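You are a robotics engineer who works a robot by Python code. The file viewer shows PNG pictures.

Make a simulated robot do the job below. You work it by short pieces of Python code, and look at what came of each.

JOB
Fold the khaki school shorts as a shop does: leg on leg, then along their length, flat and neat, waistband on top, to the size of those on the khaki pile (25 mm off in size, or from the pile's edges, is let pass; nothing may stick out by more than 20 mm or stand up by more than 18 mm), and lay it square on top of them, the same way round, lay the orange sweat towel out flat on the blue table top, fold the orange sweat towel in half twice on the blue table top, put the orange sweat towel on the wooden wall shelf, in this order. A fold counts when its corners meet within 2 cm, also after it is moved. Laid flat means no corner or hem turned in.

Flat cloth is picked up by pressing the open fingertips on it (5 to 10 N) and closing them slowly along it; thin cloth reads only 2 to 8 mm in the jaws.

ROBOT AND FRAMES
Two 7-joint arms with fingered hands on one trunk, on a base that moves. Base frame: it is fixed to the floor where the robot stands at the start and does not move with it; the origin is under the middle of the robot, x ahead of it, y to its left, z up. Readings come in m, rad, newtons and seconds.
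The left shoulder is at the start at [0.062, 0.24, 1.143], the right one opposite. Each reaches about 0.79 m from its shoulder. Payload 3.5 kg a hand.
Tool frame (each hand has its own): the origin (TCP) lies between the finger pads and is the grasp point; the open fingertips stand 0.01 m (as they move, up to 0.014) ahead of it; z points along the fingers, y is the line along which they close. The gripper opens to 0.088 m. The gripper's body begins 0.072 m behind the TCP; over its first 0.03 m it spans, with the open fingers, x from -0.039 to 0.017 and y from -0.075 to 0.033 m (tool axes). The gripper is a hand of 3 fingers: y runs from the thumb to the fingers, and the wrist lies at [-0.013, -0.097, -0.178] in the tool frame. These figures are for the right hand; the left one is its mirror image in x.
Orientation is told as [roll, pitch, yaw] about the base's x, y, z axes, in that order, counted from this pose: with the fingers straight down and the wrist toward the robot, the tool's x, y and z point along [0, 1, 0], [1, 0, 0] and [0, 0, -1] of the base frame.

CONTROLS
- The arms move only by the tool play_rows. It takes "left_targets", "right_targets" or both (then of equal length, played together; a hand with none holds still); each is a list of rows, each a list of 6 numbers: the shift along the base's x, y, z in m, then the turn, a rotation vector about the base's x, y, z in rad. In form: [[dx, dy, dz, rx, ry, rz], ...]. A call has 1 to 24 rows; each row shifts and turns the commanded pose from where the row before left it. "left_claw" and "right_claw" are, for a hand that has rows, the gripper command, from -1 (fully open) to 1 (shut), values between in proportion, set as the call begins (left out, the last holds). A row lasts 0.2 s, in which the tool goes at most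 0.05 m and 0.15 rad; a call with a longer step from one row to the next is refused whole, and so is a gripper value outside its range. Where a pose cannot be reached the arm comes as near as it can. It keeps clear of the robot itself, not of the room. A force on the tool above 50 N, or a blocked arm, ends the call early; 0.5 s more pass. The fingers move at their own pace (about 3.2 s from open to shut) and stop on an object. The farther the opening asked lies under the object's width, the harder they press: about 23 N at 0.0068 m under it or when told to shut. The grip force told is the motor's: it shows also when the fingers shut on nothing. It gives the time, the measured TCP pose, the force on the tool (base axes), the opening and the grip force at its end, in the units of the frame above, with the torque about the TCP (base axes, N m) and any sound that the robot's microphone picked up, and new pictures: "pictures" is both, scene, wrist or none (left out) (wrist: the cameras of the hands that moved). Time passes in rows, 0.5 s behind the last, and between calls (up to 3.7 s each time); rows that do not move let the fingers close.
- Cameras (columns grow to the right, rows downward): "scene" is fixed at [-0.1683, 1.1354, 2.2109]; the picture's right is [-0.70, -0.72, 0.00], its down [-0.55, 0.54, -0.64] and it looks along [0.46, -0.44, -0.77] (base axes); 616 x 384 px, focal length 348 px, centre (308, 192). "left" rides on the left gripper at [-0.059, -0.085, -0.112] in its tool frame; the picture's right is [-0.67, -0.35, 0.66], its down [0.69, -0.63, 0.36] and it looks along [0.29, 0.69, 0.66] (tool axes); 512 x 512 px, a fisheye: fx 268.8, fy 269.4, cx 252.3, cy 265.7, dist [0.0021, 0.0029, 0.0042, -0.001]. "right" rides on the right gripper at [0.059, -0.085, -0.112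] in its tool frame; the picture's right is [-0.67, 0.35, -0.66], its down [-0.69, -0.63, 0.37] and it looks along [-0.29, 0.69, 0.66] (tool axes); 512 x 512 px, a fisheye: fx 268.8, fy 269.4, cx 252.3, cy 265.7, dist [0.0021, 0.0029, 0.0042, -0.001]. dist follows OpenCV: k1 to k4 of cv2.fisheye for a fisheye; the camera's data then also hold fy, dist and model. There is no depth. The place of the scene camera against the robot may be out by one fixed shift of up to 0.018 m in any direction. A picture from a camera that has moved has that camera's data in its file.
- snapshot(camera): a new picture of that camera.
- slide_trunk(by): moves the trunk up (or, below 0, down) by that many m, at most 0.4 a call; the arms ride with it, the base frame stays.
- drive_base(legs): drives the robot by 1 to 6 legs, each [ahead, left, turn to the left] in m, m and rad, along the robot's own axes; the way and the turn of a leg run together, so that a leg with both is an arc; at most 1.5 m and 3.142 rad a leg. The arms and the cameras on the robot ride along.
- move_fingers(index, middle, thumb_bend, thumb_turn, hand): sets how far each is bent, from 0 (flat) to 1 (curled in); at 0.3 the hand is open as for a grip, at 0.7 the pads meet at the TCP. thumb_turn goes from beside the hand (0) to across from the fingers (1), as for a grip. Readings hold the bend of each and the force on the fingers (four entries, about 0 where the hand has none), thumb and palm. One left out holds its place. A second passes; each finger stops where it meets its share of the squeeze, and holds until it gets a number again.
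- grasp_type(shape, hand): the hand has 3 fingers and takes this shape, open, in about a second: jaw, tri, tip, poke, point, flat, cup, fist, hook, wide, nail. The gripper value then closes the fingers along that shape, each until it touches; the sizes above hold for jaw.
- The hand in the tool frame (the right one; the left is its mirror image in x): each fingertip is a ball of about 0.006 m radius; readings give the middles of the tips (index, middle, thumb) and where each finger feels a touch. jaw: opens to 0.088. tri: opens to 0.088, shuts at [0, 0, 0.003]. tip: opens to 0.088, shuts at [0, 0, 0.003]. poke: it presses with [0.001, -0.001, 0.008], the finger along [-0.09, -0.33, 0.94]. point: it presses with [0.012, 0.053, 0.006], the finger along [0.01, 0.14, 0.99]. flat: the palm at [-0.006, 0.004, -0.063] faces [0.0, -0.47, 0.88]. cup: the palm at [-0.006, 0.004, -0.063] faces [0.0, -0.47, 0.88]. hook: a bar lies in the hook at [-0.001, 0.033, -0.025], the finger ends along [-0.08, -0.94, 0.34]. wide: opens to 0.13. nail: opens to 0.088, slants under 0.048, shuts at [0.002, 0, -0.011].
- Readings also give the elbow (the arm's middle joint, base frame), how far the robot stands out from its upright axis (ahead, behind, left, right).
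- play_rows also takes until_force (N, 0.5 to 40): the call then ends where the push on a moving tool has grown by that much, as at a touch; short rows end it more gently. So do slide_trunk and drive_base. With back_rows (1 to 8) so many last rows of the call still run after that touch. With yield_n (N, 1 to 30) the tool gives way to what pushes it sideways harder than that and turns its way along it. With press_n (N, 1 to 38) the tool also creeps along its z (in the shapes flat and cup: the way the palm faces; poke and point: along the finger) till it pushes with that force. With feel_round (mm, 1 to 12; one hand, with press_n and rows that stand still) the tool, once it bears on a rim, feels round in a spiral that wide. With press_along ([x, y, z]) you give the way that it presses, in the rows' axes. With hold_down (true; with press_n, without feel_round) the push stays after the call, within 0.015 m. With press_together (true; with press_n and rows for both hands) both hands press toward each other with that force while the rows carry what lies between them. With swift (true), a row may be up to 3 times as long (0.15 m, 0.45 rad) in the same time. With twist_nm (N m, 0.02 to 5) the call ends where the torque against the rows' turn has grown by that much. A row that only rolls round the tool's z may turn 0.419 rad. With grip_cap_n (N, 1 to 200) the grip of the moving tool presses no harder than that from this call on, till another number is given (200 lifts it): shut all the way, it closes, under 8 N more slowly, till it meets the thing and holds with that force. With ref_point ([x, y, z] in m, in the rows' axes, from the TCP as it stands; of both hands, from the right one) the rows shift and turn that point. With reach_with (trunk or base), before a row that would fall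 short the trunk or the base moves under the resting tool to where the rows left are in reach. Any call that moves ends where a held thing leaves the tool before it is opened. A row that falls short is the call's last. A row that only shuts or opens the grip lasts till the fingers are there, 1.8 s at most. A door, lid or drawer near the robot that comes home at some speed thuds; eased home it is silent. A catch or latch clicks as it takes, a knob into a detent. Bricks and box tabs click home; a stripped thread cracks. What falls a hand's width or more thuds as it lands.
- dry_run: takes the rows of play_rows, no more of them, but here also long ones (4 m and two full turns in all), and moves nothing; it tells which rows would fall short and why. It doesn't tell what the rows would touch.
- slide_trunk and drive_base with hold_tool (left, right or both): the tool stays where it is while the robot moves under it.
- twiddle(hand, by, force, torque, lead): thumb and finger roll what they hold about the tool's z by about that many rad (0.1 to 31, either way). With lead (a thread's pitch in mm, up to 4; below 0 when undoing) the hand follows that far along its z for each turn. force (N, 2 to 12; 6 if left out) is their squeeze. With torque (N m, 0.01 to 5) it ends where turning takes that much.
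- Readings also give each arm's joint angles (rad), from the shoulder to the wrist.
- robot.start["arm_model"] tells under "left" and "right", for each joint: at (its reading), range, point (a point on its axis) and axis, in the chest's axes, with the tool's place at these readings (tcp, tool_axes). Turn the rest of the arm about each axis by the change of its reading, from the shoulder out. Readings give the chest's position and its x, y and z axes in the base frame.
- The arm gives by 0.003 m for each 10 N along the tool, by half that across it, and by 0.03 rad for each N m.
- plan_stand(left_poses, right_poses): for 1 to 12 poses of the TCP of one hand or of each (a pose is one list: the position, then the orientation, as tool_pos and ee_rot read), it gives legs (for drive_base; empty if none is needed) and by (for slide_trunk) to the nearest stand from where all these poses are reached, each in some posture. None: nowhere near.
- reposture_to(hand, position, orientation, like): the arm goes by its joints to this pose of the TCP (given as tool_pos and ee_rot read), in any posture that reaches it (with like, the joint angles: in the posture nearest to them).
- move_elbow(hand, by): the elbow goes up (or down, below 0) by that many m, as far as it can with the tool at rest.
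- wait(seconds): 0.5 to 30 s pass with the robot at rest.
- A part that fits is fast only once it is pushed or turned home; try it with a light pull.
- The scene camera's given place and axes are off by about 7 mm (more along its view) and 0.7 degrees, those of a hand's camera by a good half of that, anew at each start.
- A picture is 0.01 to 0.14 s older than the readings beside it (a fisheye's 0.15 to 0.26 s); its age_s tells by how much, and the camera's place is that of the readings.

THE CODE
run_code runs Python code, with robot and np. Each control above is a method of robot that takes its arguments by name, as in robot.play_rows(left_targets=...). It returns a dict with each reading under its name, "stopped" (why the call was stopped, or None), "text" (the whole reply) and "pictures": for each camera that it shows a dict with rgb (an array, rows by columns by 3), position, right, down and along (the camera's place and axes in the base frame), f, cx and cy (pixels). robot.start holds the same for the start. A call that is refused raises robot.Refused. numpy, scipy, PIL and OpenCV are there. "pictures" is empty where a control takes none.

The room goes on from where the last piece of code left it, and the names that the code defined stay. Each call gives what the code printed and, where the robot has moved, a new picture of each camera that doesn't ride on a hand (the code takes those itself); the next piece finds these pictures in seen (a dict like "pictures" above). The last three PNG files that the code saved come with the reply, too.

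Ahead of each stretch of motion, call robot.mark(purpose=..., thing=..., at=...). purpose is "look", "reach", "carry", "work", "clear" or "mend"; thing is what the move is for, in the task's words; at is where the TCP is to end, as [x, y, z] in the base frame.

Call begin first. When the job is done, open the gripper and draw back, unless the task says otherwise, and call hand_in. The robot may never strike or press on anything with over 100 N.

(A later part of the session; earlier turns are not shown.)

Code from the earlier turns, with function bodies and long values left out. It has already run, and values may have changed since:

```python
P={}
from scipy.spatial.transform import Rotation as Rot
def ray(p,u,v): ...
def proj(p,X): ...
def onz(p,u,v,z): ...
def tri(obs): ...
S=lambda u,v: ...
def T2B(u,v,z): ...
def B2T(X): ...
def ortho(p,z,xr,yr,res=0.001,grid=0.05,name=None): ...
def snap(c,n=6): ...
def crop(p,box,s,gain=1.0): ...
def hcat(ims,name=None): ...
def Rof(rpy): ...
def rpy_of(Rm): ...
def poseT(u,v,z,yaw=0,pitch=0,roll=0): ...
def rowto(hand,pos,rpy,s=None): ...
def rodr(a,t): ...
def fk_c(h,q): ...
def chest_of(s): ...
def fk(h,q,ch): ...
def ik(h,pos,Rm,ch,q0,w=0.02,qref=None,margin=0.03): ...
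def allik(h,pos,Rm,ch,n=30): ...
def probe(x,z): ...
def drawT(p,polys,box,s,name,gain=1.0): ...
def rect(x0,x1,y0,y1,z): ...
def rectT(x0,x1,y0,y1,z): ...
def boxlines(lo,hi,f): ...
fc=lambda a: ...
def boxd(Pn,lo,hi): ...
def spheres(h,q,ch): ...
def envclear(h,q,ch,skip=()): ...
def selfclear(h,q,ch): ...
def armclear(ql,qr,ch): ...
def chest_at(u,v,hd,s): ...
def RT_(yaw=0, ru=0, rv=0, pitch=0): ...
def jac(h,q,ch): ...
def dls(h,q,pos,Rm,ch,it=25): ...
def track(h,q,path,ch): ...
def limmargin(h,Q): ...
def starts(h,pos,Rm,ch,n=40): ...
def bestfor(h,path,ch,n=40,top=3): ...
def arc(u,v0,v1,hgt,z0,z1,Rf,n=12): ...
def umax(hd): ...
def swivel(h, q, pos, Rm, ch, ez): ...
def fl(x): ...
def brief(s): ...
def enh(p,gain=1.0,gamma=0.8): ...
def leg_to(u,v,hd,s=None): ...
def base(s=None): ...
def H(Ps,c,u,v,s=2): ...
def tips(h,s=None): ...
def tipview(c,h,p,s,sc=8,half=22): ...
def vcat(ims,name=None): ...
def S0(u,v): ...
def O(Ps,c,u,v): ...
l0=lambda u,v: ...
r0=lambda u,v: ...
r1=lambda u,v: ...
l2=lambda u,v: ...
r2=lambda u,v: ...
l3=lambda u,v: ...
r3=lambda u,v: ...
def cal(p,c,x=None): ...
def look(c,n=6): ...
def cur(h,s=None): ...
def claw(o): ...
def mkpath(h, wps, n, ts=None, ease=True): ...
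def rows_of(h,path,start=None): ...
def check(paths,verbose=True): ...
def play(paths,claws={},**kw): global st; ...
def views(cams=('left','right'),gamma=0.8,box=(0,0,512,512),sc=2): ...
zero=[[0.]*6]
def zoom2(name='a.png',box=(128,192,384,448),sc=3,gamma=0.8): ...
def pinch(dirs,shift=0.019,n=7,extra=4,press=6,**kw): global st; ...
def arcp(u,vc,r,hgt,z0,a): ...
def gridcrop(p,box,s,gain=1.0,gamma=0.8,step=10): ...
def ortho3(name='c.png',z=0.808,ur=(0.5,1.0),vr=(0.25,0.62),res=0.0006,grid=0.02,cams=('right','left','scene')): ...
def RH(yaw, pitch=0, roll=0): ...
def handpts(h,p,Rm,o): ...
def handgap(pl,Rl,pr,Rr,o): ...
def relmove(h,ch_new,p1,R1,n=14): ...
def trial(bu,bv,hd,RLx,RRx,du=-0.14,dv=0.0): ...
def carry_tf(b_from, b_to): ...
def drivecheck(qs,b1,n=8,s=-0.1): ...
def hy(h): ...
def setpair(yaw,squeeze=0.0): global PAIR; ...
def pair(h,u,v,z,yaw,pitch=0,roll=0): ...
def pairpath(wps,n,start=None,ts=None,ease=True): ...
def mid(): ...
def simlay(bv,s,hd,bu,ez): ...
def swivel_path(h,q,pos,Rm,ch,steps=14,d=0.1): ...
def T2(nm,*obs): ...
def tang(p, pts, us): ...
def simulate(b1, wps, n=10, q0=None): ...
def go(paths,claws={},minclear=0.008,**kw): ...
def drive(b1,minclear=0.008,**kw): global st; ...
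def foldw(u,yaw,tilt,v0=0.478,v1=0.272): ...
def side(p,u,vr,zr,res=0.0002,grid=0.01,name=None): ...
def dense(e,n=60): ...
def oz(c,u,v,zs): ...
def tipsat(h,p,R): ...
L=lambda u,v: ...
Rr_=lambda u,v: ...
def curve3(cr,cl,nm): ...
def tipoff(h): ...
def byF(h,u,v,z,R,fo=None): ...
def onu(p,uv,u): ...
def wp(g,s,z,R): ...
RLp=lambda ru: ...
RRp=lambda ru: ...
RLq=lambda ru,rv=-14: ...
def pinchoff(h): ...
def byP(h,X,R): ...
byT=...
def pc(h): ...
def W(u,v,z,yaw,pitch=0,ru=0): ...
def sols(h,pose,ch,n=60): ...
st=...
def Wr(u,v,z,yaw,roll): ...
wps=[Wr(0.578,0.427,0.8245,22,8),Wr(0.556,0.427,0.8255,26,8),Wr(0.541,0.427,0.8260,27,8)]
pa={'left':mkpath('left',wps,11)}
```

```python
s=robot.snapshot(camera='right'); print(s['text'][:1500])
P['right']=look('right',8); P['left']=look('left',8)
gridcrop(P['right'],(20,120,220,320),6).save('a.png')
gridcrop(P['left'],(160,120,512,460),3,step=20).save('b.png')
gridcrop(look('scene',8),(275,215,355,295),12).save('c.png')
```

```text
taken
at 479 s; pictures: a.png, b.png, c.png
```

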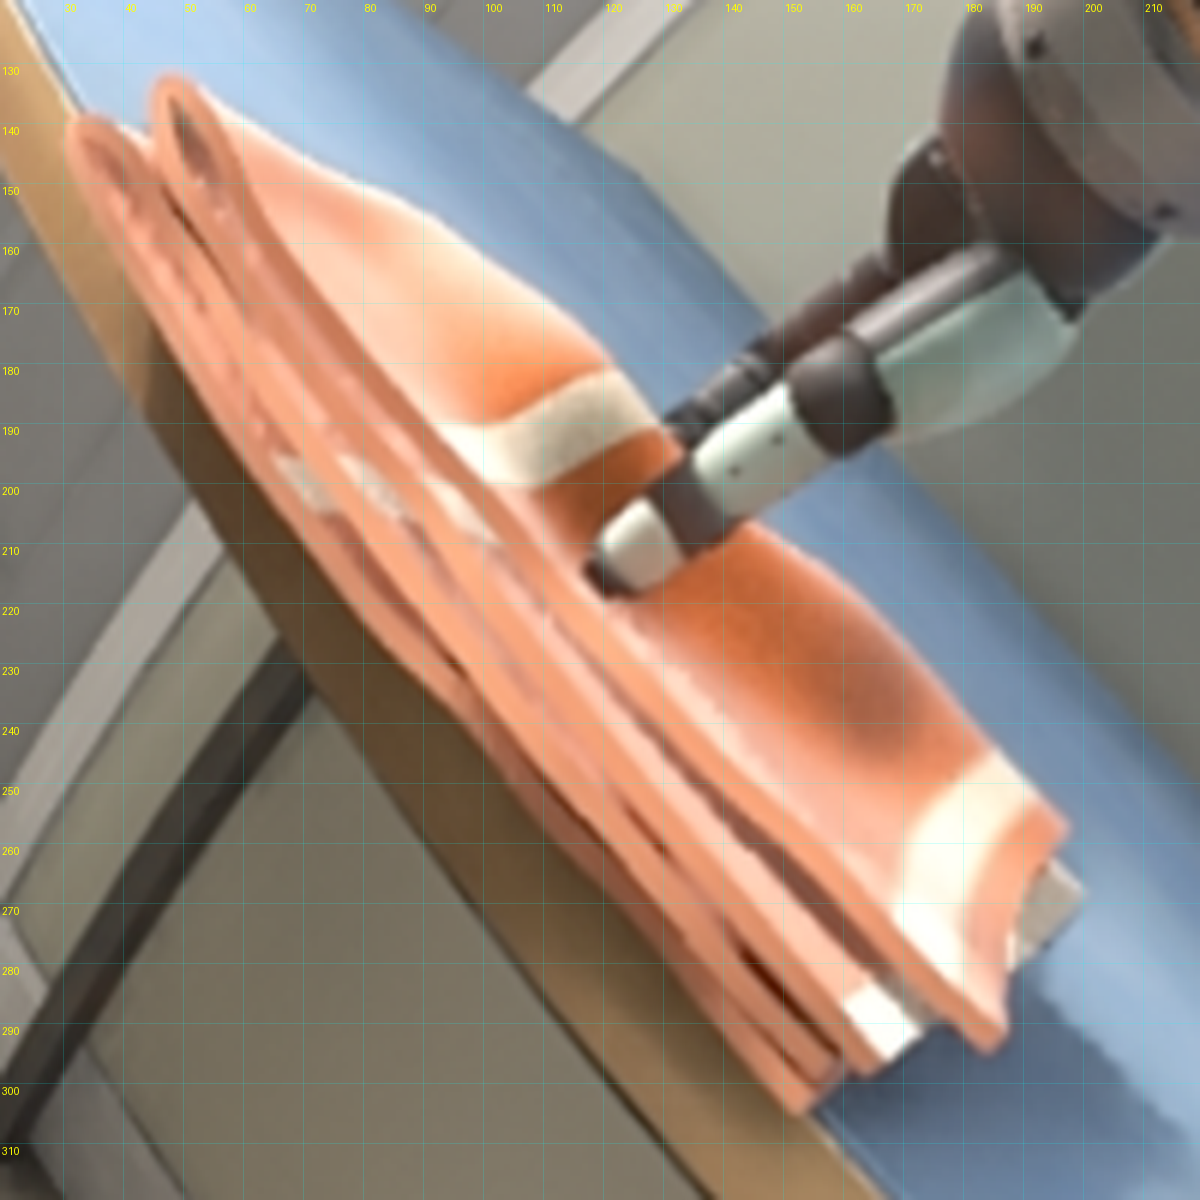

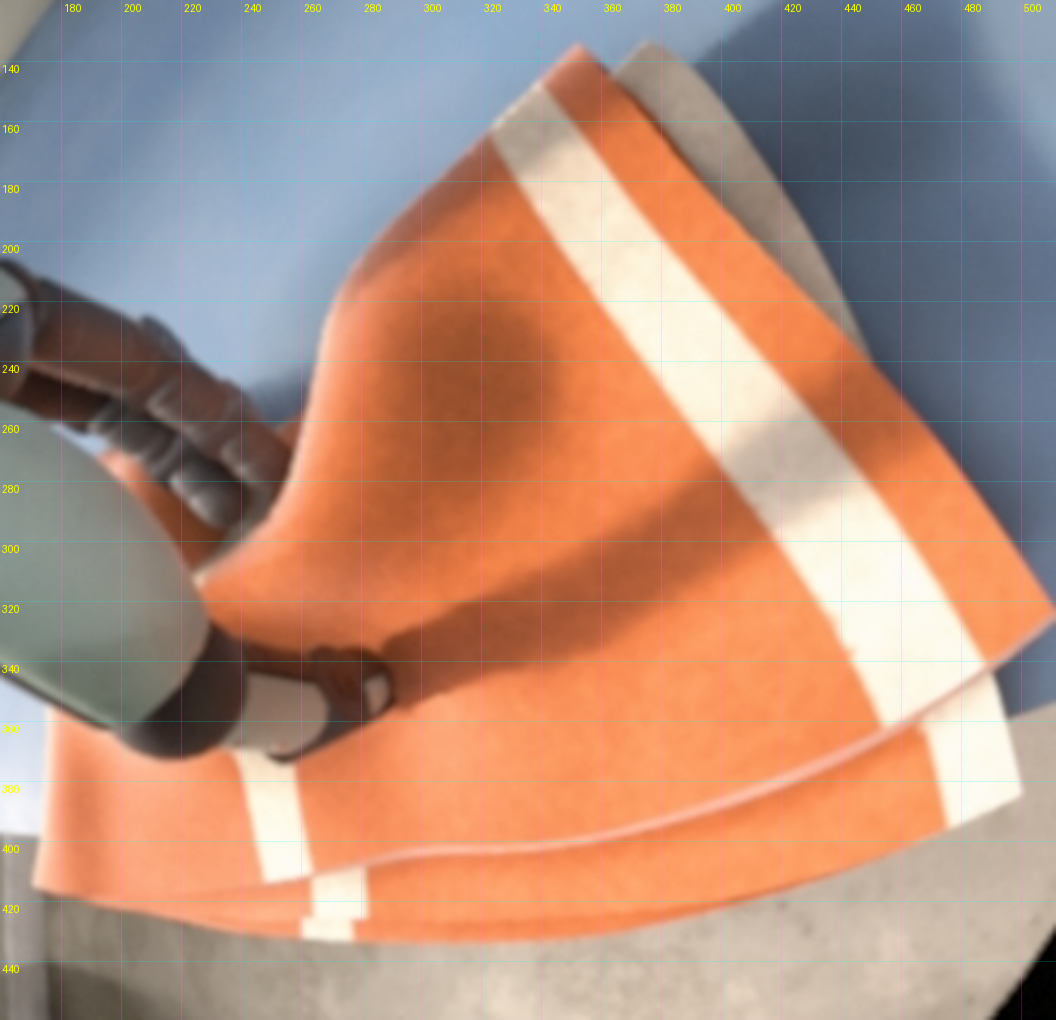

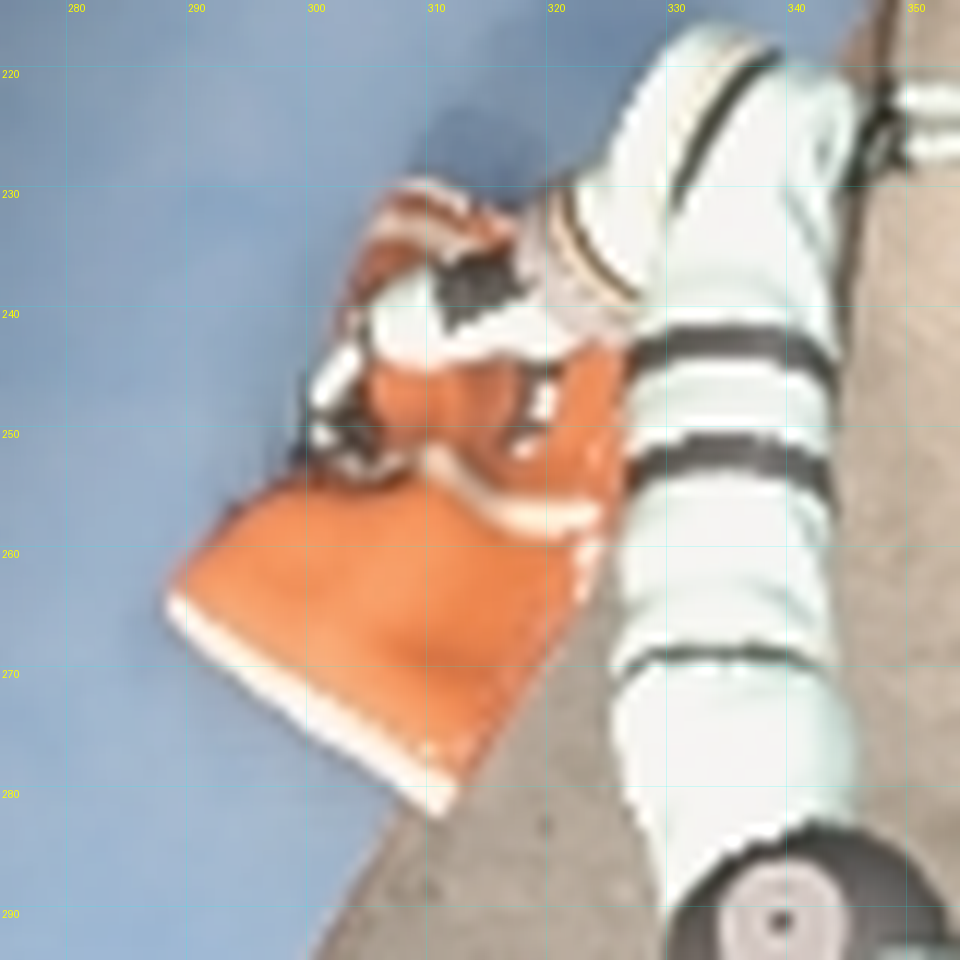

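```python
robot.mark(purpose='work',thing='orange sweat towel',at=fl(cur('left')[0]))
st=robot.play_rows(left_targets=zero*7,left_claw=claw(0.078)); brief(st)
print(np.round([B2T(t) for t in tips('left')],4))
views()
ortho3('c.png',z=0.815,ur=(0.40,0.70),vr=(0.26,0.62),res=0.0006,grid=0.02)
```

```text
t 482.5 stopped None
left T [0.5402 0.429  0.8246] rot [0.138, 0.003, 0.775] F [0.8, -1.2, 2.7] open 0.0734 grip 0.5 ff [0.0, 0.0, 0.1, 0.0, 0.0, 0.0] q [1.672, 0.269, -1.073, 1.098, 1.421, -2.208, 2.234] (0.076, 'hand-table')
right T [0.4196 0.2747 0.8651] rot [-0.002, -0.695, 0.583] F [0.5, 2.2, 1.7] open 0.056 grip 0.1 ff [0.0, 0.1, 0.0, 0.0, 0.0, 0.1] q [1.061, 1.339, -1.082, 2.475, 0.204, -1.3, 1.96] (0.147, 'hand-table')
  >> left_mean force: [-0.04, 0.18, 1.86]
  >> right_mean force: [0.56, 2.11, 1.7]
  >> left joints allow a turn about the tool's z of: [2.094, -0.524]
[[0.5775 0.4434 0.8206]
 [0.5732 0.4564 0.8227]
 [0.5018 0.4095 0.8222]]
at 482 s; pictures: scene, a.png, b.png, c.png
```

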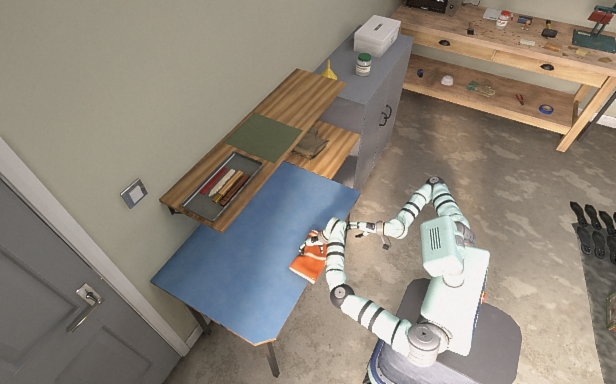

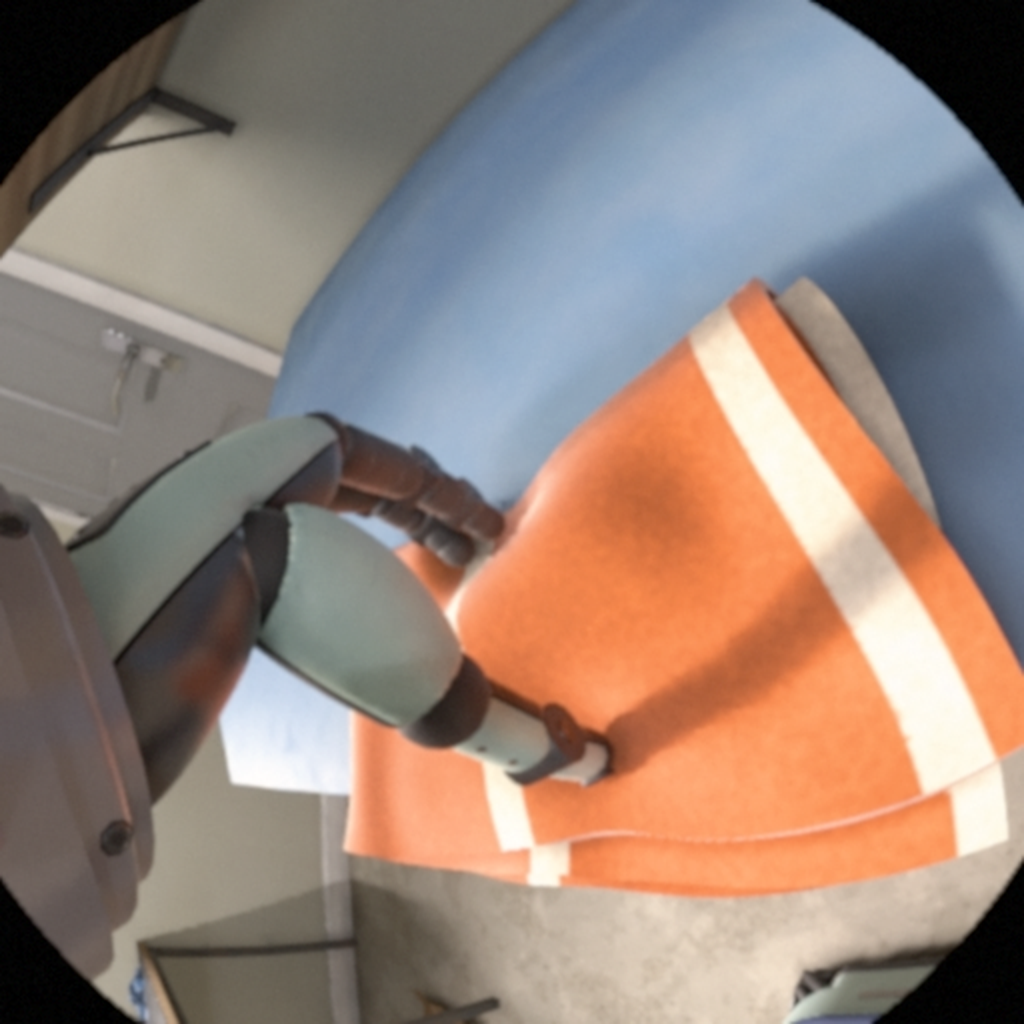

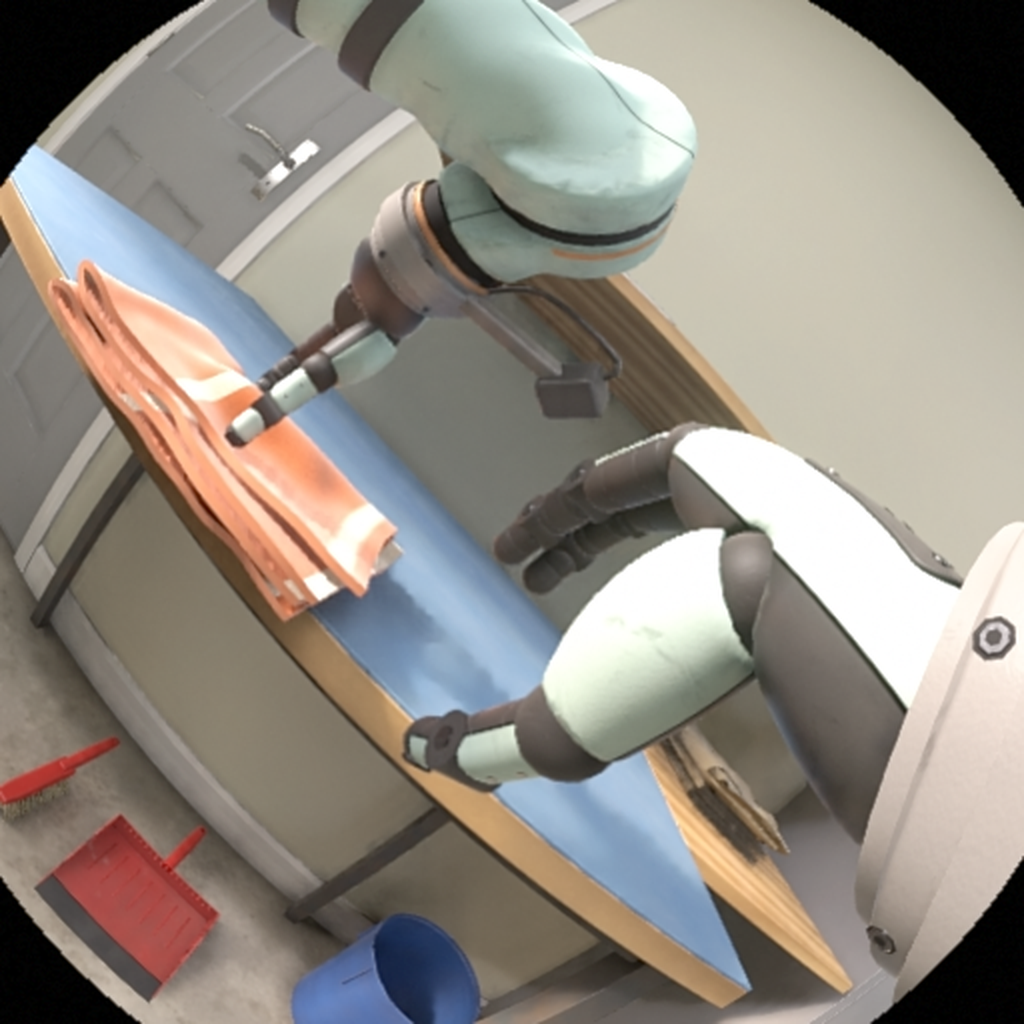

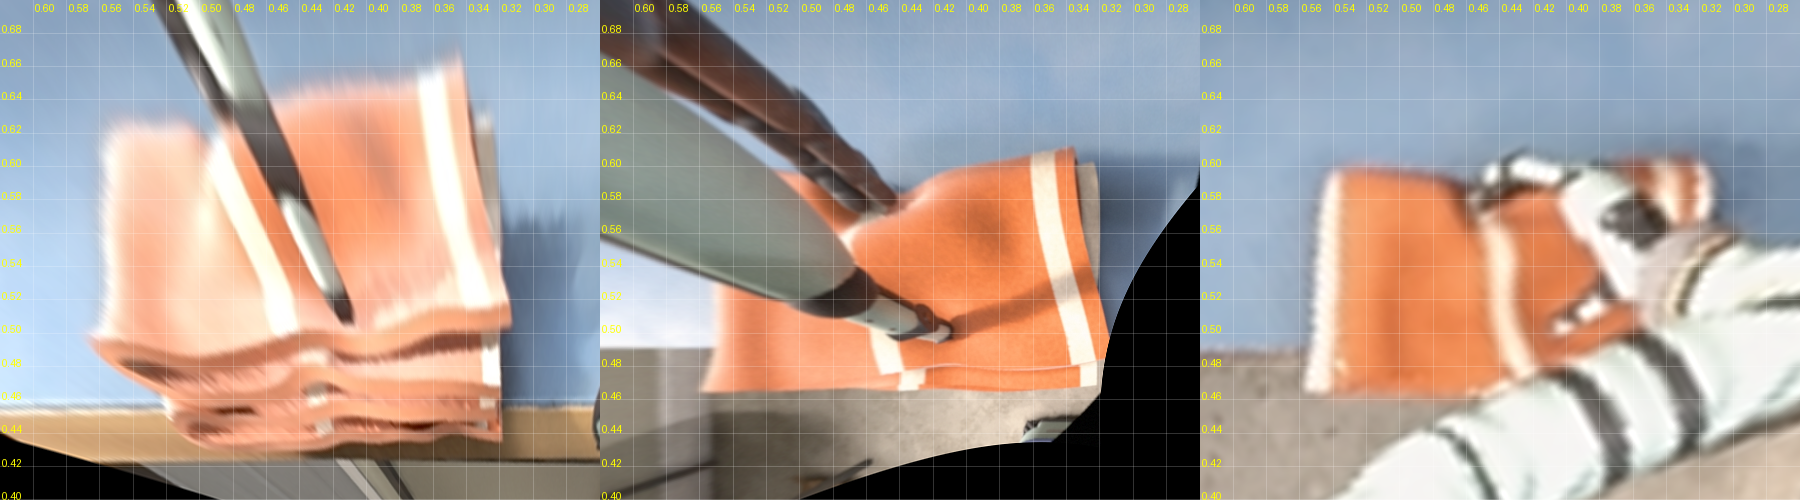

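```python
def Wrp(u,v,z,yaw,roll,pitch): return (T2B(u,v,z),RT_(yaw,0,0,pitch)@Rot.from_euler('y',np.radians(roll)).as_matrix())
w1=[Wrp(0.536,0.429,0.8275,27,8,-4),Wrp(0.529,0.429,0.8285,27,8,-5),Wrp(0.527,0.430,0.840,26,8,-6),Wrp(0.520,0.436,0.865,23,6,-10)]
for w in w1: print(np.round([B2T(t) for t in tipsat('left',*w)],4).tolist())
wl=[Wrp(0.475,0.485,0.880,8,2,-25),W(0.425,0.525,0.850,-6,-50),W(0.425,0.53,0.825,-10,-58)]
wr=[W(0.42,0.285,0.860,15,-43),W(0.42,0.315,0.845,13,-52),W(0.425,0.345,0.825,12,-58)]
Q=simulate(base(),{'left':w1+wl,'right':[cur('right')]*4+wr},n=4)
```

```text
[[0.5735, 0.4435, 0.8264], [0.569, 0.4564, 0.8286], [0.4978, 0.4096, 0.822]]
[[0.5665, 0.4435, 0.8281], [0.562, 0.4564, 0.8303], [0.4909, 0.4097, 0.8222]]
[[0.5647, 0.4438, 0.8403], [0.5604, 0.4568, 0.8426], [0.4887, 0.4114, 0.833]]
[[0.5583, 0.4477, 0.8682], [0.5546, 0.4609, 0.8702], [0.4813, 0.4196, 0.855]]
left start [0.539 0.428 0.827] ikerr 0.0001 (0.076, 'hand-table') (0.128, 'upper-trunk') lim 0.17 qend [ 1.35  0.96 -1.71  2.25 -0.09 -1.95  2.57] elbow [0.249 0.838 0.956]
right start [0.418 0.273 0.867] ikerr 0.0002 (0.119, 'hand-table') (0.134, 'wrist-trunk') lim 0.04 qend [ 0.92  0.89 -1.22  2.24 -0.37 -1.53  2.09] elbow [0.187 0.008 0.868]
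arms (0.024, 'Lcam-Rfing')
at 482 s; pictures: none, as the robot has not moved
```

```python
robot.mark(purpose='carry',thing='orange sweat towel',at=fl(w1[-1][0]))
pa={'left':mkpath('left',w1,9,ts=[0.22,0.5,0.72,1.0],ease=False)}
if go(pa):
    P['left']=look('left',3); P['right']=look('right',3); Pmid=dict(P)
    robot.mark(purpose='reach',thing='orange sweat towel',at=fl(wl[-1][0]))
    pa={'left':mkpath('left',wl,15),'right':mkpath('right',wr,15)}
    go(pa,{'left':0.058})
views()
ortho3('c.png',z=0.815,ur=(0.40,0.70),vr=(0.26,0.62),res=0.0006,grid=0.02)
```

```text
left ikerr 0.0004 (0.075, 'hand-table') (0.129, 'upper-trunk') lim 0.48 maxstep 0.012 0.038 qend [ 1.66  0.38 -1.11  1.42  1.44 -2.38  2.43] elbow [0.314 0.652 0.994]
arms (0.026, 'Lcam-Rfing')
dry: ['every row is in reach']
t 484.6 stopped None
left T [0.5194 0.4369 0.8651] rot [0.103, -0.178, 0.712] F [-2.4, 1.7, -0.3] open 0.0806 grip 0.0 ff [0.0, 0.0, 0.1, 0.0, 0.0, 0.1] q [1.667, 0.379, -1.101, 1.428, 1.452, -2.405, 2.454] (0.116, 'hand-table')
right T [0.4195 0.2749 0.8651] rot [-0.002, -0.695, 0.583] F [0.5, 2.2, 1.8] open 0.056 grip 0.0 ff [0.1, 0.0, 0.0, 0.1, 0.1, 0.1] q [1.061, 1.339, -1.082, 2.475, 0.204, -1.299, 1.96] (0.147, 'hand-table')
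  >> left joints allow a turn about the tool's z of: [2.618, -0.349]
left ikerr 0.0000 (0.115, 'hand-table') (0.127, 'wrist-trunk') lim 0.16 maxstep 0.016 0.097 qend [ 1.35  0.95 -1.71  2.25 -0.08 -1.95  2.57] elbow [0.25  0.838 0.956]
right ikerr 0.0004 (0.119, 'hand-table') (0.135, 'wrist-trunk') lim 0.05 maxstep 0.007 0.031 qend [ 0.92  0.89 -1.22  2.24 -0.37 -1.53  2.09] elbow [0.187 0.008 0.868]
arms (0.028, 'Lcam-Rfing')
dry: ['every row is in reach']
t 488.7 stopped None
left T [0.4256 0.5292 0.8256] rot [-0.005, -1.009, 0.134] F [0.1, 0.8, 2.6] open 0.0592 grip 0.2 ff [0.0, 0.0, 0.0, 0.0, 0.0, 0.1] q [1.356, 0.948, -1.705, 2.253, -0.066, -1.96, 2.569] (0.121, 'hand-table')
right T [0.4256 0.3447 0.8255] rot [-0.003, -1.014, 0.515] F [0.2, 1.3, 1.9] open 0.056 grip 0.1 ff [0.1, 0.0, 0.0, 0.0, 0.0, 0.0] q [0.906, 0.901, -1.206, 2.244, -0.379, -1.527, 2.082] (0.121, 'hand-table')
  >> left joints allow a turn about the tool's z of: [2.269, -1.745]
  >> right joints allow a turn about the tool's z of: [1.745, -2.443]
at 489 s; pictures: scene, a.png, b.png, c.png
```

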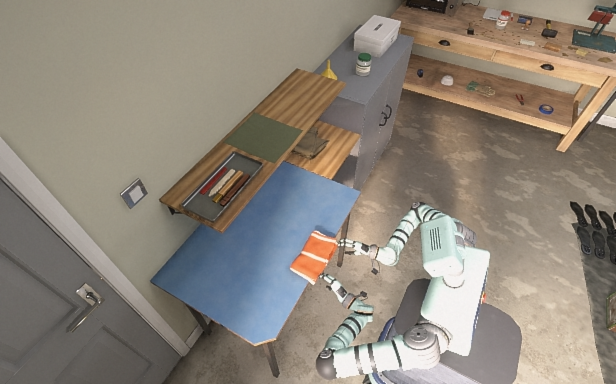

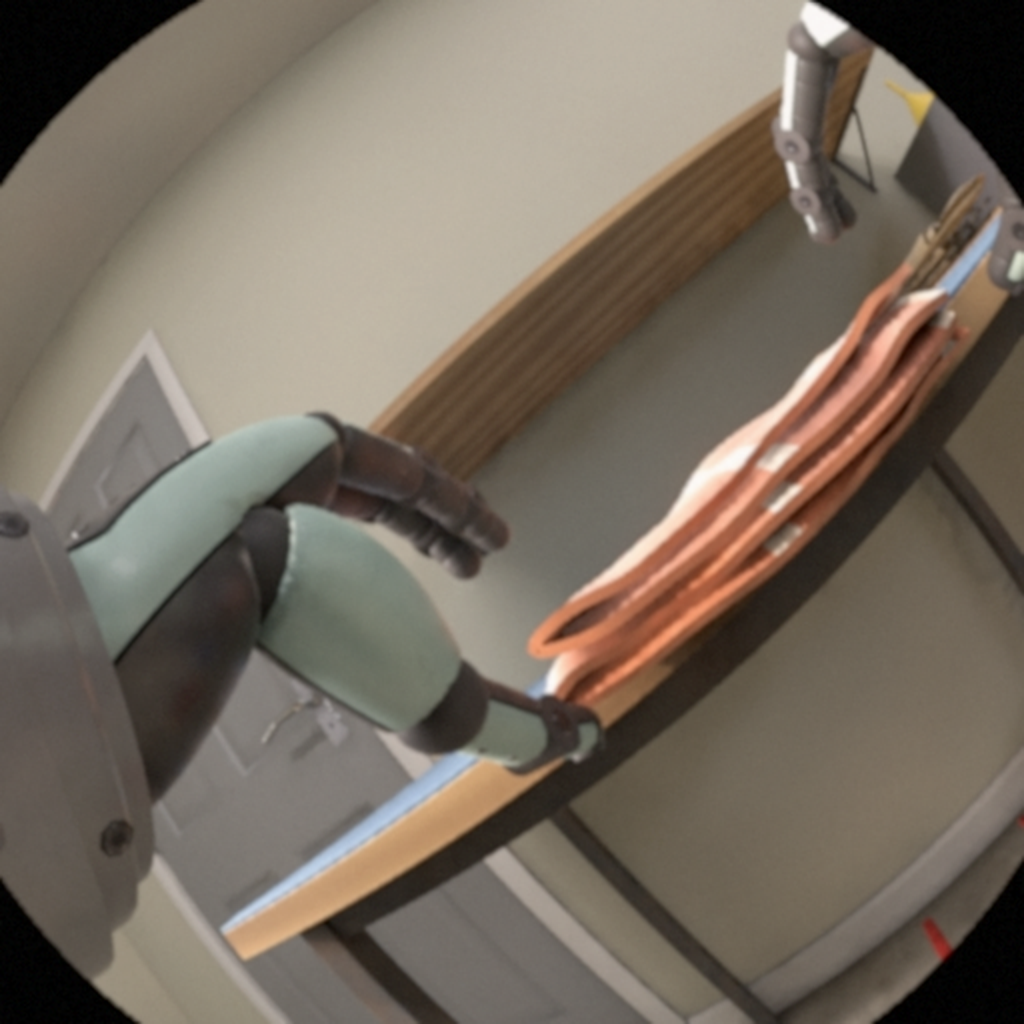

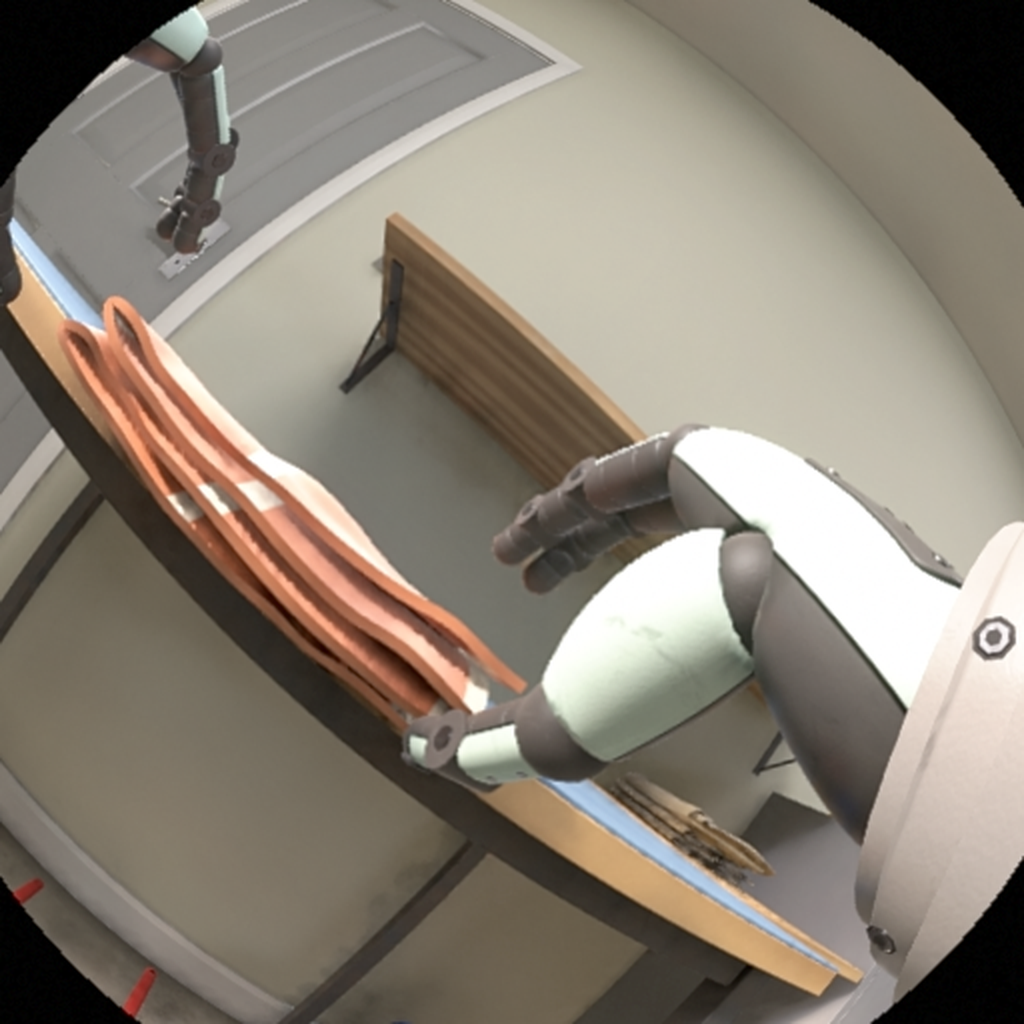

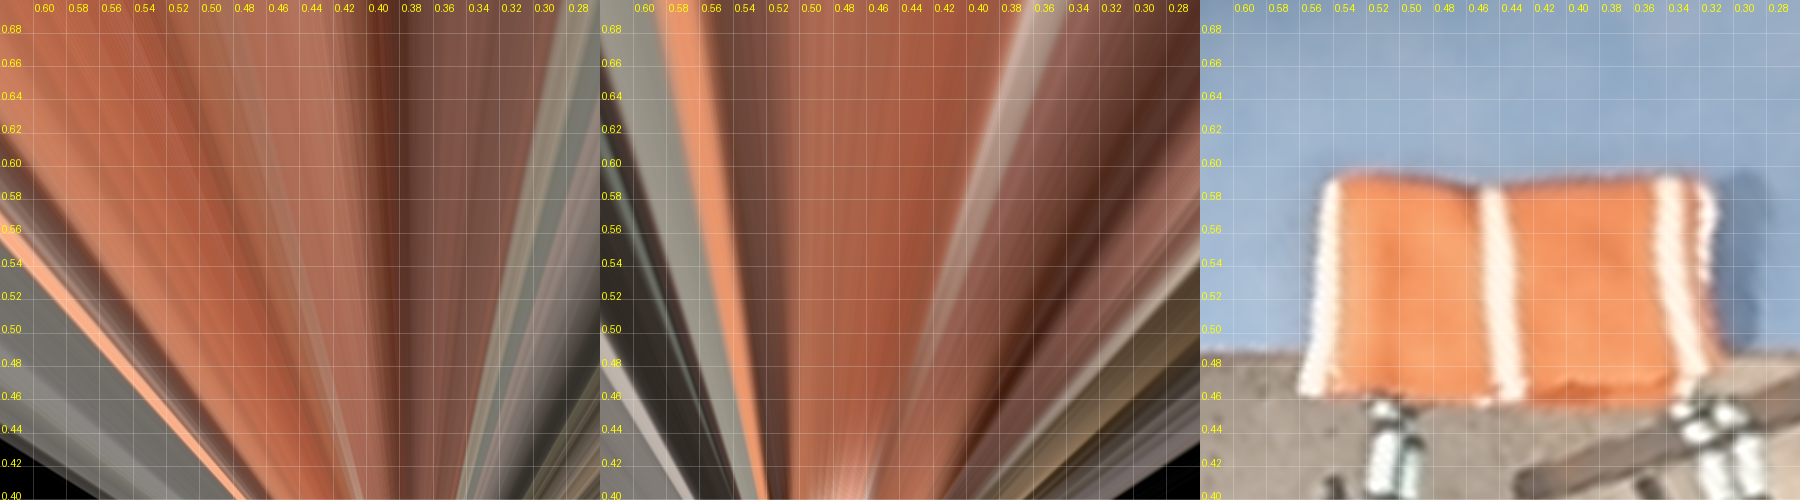

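```python
P['right']=look('right',10); P['left']=look('left',10)
hcat([gridcrop(P['right'],(170,290,280,390),8),gridcrop(P['left'],(420,110,510,210),8)],'a.png')
hcat([gridcrop(P['right'],(20,135,160,275),6),gridcrop(P['left'],(255,205,415,365),6)],'b.png')
hcat([ortho(enh(Pmid['left']),0.82,(0.42,0.64),(0.28,0.60),res=0.0004,grid=0.02),gridcrop(look('scene',8),(280,220,350,295),8)],'c.png')
```

```text
at 489 s; pictures: a.png, b.png, c.png
```

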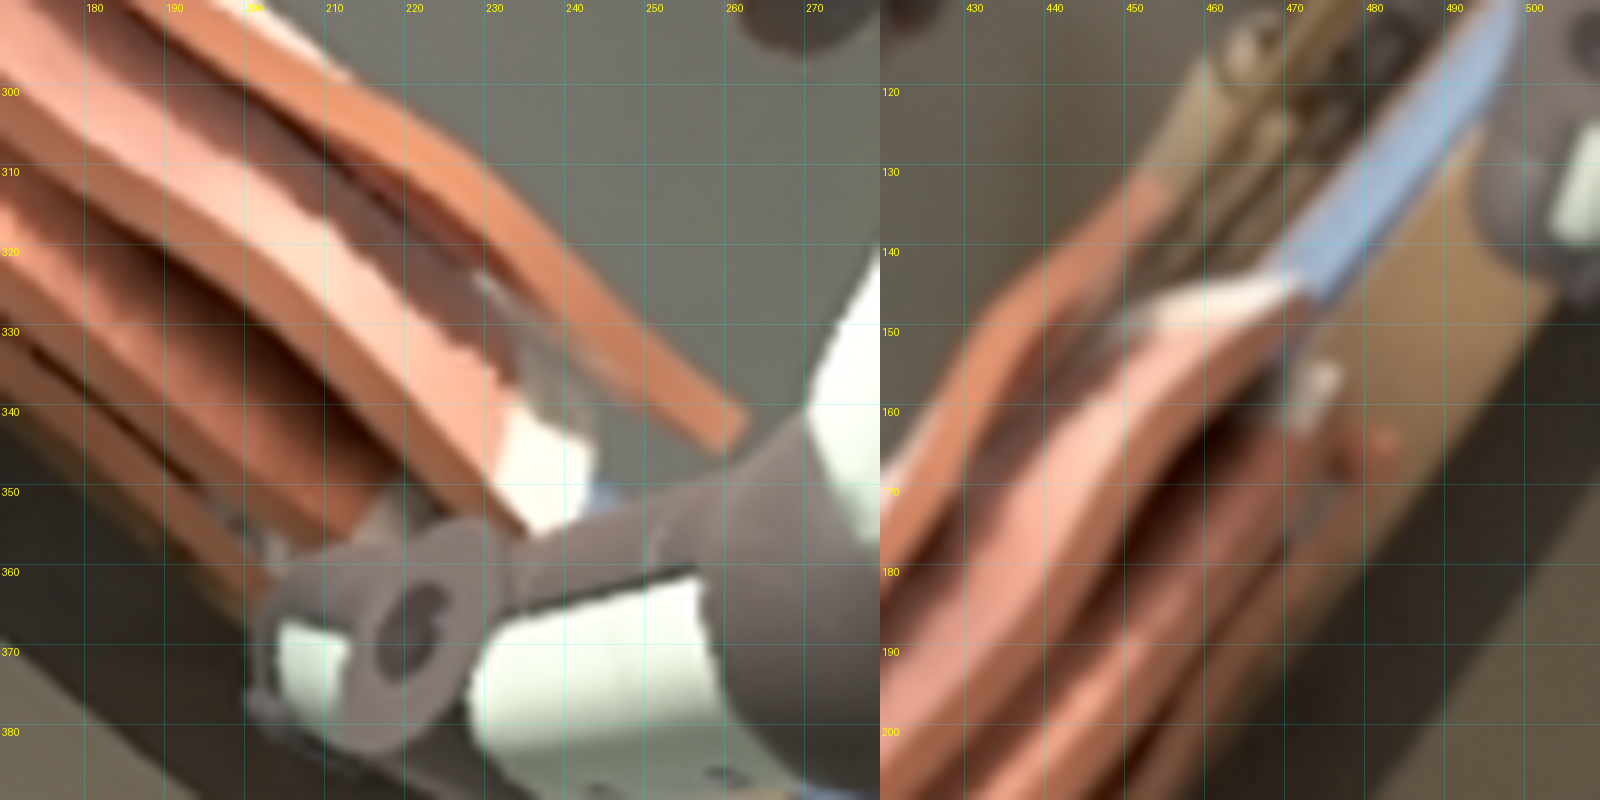

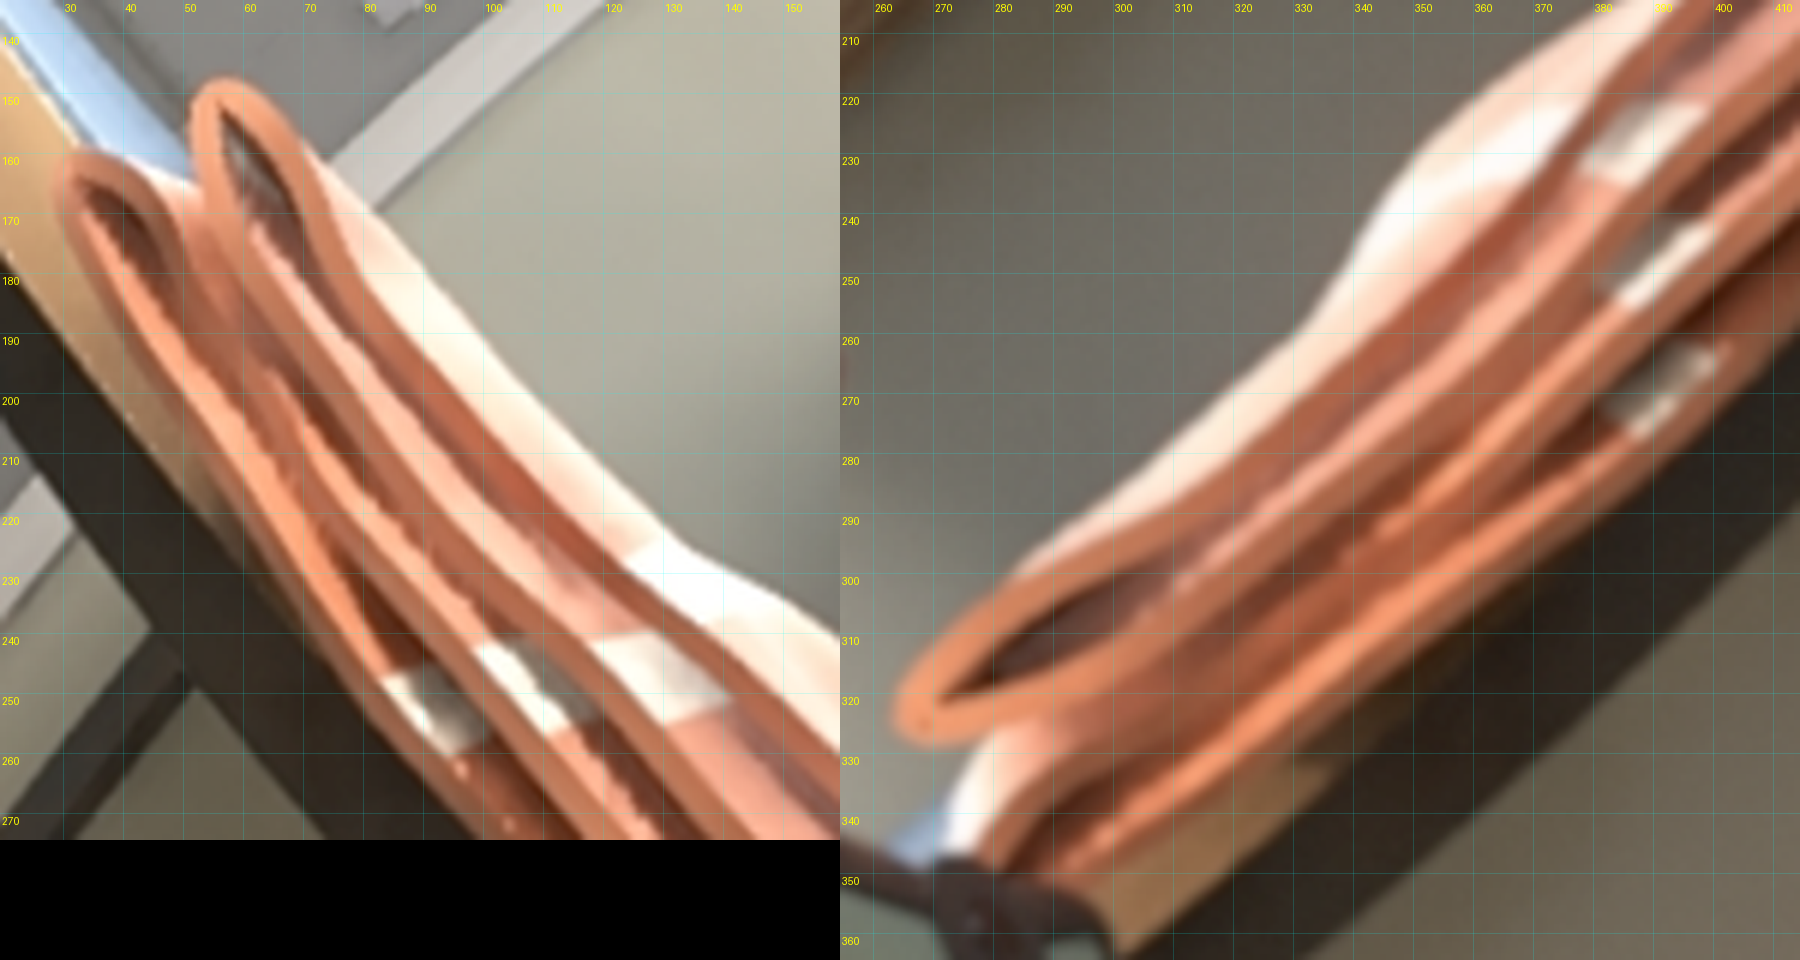

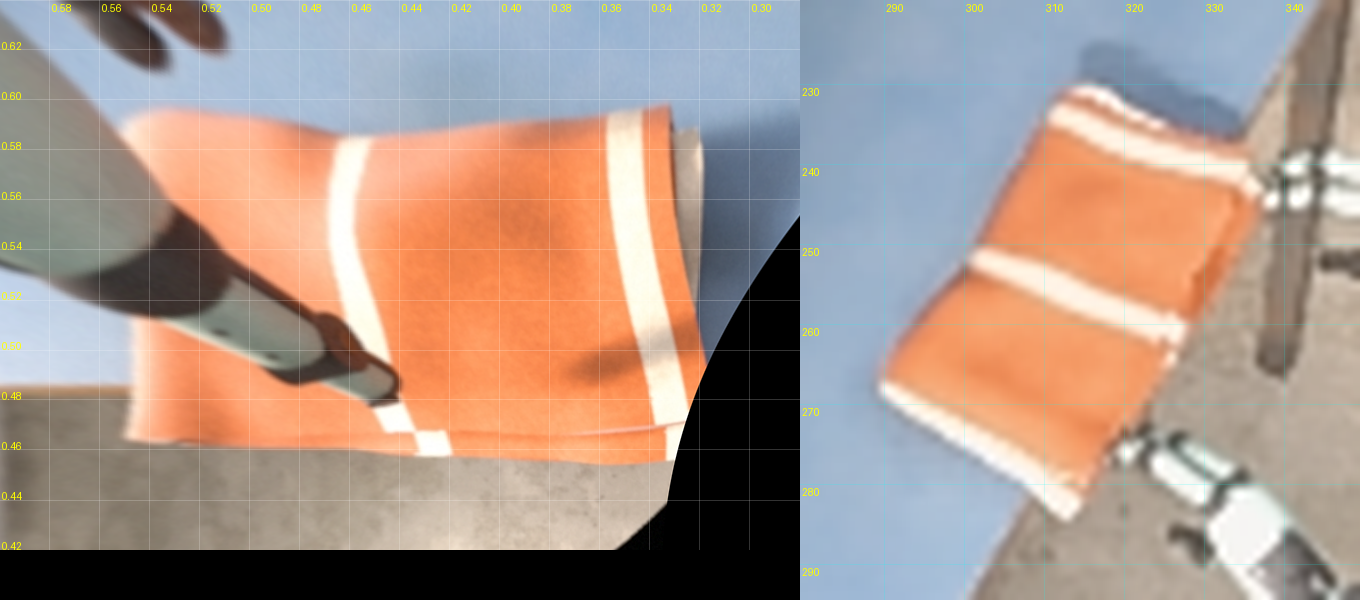

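```python
X4=T2('L4 corner',Rr_(260.5,343.5),L(453.5,133.5))
X3=T2('L3 corner',Rr_(235.5,358),L(472.5,147.5))
T2('L3 stripe',Rr_(230,351),L(461,152))
T2('L2 stripe',Rr_(213,357),L(473.5,163.5))
T2('top crease',Rr_(54.5,149),L(266,325.5))
T2('mid L3 a',Rr_(116,242),L(386.5,236)); T2('mid L3 b',Rr_(130,256),L(400,222))
T2('mid L2 a',Rr_(98,243),L(386.5,256)); T2('mid L2 b',Rr_(110,257),L(401,243))
T2('mid L1 a',Rr_(83.5,247.5),L(388,277.5)); T2('mid L1 b',Rr_(94.5,260),L(401,265))
T2('mid L4 a',Rr_(123,228.5),L(367,234)); T2('mid L4 b',Rr_(138,238),L(378,222.5))
for nm,c,uv,u in [('L1 corner','left',(483,164.5),0.460),('L2 corner','left',(476.5,156),0.458),('bottom crease','right',(30.5,161),0.462),('L1 at 200,363','right',(201,363),0.46),('L1 left','left',(295,352),0.462),('L4 left top','left',(290,295),0.468),('L4 right top','right',(228,307),0.472)]:
    print(nm,np.round(B2T(onu(P[c],uv,u)),3))
print(np.round([B2T(t) for t in tips('left')],4)); print(np.round([B2T(t) for t in tips('right')],4))
```

```text
L4 corner [0.476 0.312 0.823] [0.0001 0.0001]
L3 corner [0.459 0.324 0.804] [0.0005 0.0005]
L3 stripe [0.47  0.327 0.806] [0.0015 0.0015]
L2 stripe [0.46  0.336 0.795] [0.0002 0.0002]
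top crease [0.469 0.541 0.819] [0.0001 0.0001]
mid L3 a [0.463 0.436 0.807] [0.0003 0.0003]
mid L3 b [0.462 0.422 0.807] [0.0002 0.0002]
mid L2 a [0.463 0.446 0.797] [0.0003 0.0003]
mid L2 b [0.462 0.432 0.797] [0.0001 0.0001]
mid L1 a [0.468 0.454 0.786] [0.0003 0.0003]
mid L1 b [0.468 0.441 0.786] [0.0005 0.0005]
mid L4 a [0.472 0.443 0.817] [0.0008 0.0008]
mid L4 b [0.474 0.43  0.819] [0.0005 0.0005]
L1 corner [0.46  0.328 0.788]
L2 corner [0.458 0.329 0.796]
bottom crease [0.462 0.545 0.798]
L1 at 200,363 [0.46  0.339 0.786]
L1 left [0.462 0.536 0.792]
L4 left top [0.468 0.514 0.824]
L4 right top [0.472 0.349 0.827]
[[0.4467 0.5209 0.8533]
 [0.4482 0.5348 0.8537]
 [0.4091 0.5313 0.7938]]
[[0.4457 0.3542 0.8523]
 [0.4477 0.3402 0.8512]
 [0.4112 0.3419 0.7949]]
at 489 s; pictures: none, as the robot has not moved
```

```python
def thumbpose(h,u,v,z,yaw,pitch,op): return byT(h,T2B(u,v,z),RT_(yaw,0,0,pitch),op)
def gripplan(yl,yr,vl=0.524,vr=0.345):
    G={}
    for h,y,v in (('left',yl,vl),('right',yr,vr)):
        s=np.tan(np.radians(y))
        app=[thumbpose(h,0.425,v-0.03*s,0.771,y,-58,0.078),thumbpose(h,0.45,v-0.02*s,0.765,y,-58,0.078),thumbpose(h,0.482,v,0.766,y,-58,0.078)]
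        clo=[thumbpose(h,0.483,v,0.787,y,-55,0.060),thumbpose(h,0.483,v,0.809,y,-46,0.043),thumbpose(h,0.484,v,0.821,y,-39,0.031),thumbpose(h,0.486,v,0.827,y,-36,0.020)]
        G[h]=(app,clo)
    return G
for yl,yr in ((-10,12),(-15,6),(-18,3)):
    print(yl,yr); G=gripplan(yl,yr)
    w={}
    for h,y in (('left',yl),('right',yr)):
        p=B2T(G[h][1][-1][0])
        w[h]=G[h][0]+G[h][1]+[W(0.525,p[1],0.90,y,-15),W(0.56,p[1],0.97,y,0)]
    print([np.round(B2T(G[h][1][-1][0]),3) for h in G])
    Q=simulate(base(),w,n=4)
```

```text
-10 12
[array([0.497, 0.522, 0.839]), array([0.497, 0.347, 0.839])]
left start [0.425 0.528 0.828] ikerr 0.0004 (0.043, 'hand-table') (0.149, 'wrist-trunk') lim 0.29 qend [ 2.19  0.92 -1.7   1.46  1.83 -1.18  1.25] elbow [0.274 0.763 1.171]
right start [0.424 0.343 0.828] ikerr 0.0004 (0.043, 'hand-table') (0.151, 'wrist-trunk') lim 0.30 qend [ 1.8   0.84 -1.05  1.45  1.65 -1.63  1.29] elbow [0.298 0.094 1.076]
arms (0.037, 'Lcam-Rcam')
-15 6
[array([0.497, 0.521, 0.839]), array([0.498, 0.346, 0.839])]
left start [0.425 0.528 0.828] ikerr 0.0004 (0.042, 'hand-table') (0.15, 'wrist-trunk') lim 0.29 qend [ 2.34  0.89 -1.95  1.45  1.96 -0.95  1.06] elbow [0.263 0.75  1.202]
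right start [0.424 0.343 0.828] ikerr 0.0003 (0.043, 'hand-table') (0.149, 'wrist-trunk') lim 0.30 qend [ 1.67  0.73 -0.81  1.45  1.56 -1.9   1.43] elbow [0.306 0.111 1.037]
arms (0.036, 'Lcam-Rcam')
-18 3
[array([0.497, 0.52 , 0.839]), array([0.498, 0.345, 0.839])]
left start [0.425 0.528 0.828] ikerr 0.0004 (0.042, 'hand-table') (0.151, 'wrist-trunk') lim 0.29 qend [ 2.43  0.86 -2.11  1.44  2.09 -0.81  0.9 ] elbow [0.255 0.737 1.22 ]
right start [0.424 0.343 0.828] ikerr 0.0003 (0.043, 'hand-table') (0.149, 'wrist-trunk') lim 0.30 qend [ 1.62  0.65 -0.68  1.44  1.51 -2.04  1.5 ] elbow [0.308 0.125 1.016]
arms (0.037, 'Lcam-Rcam')
at 489 s; pictures: none, as the robot has not moved
```

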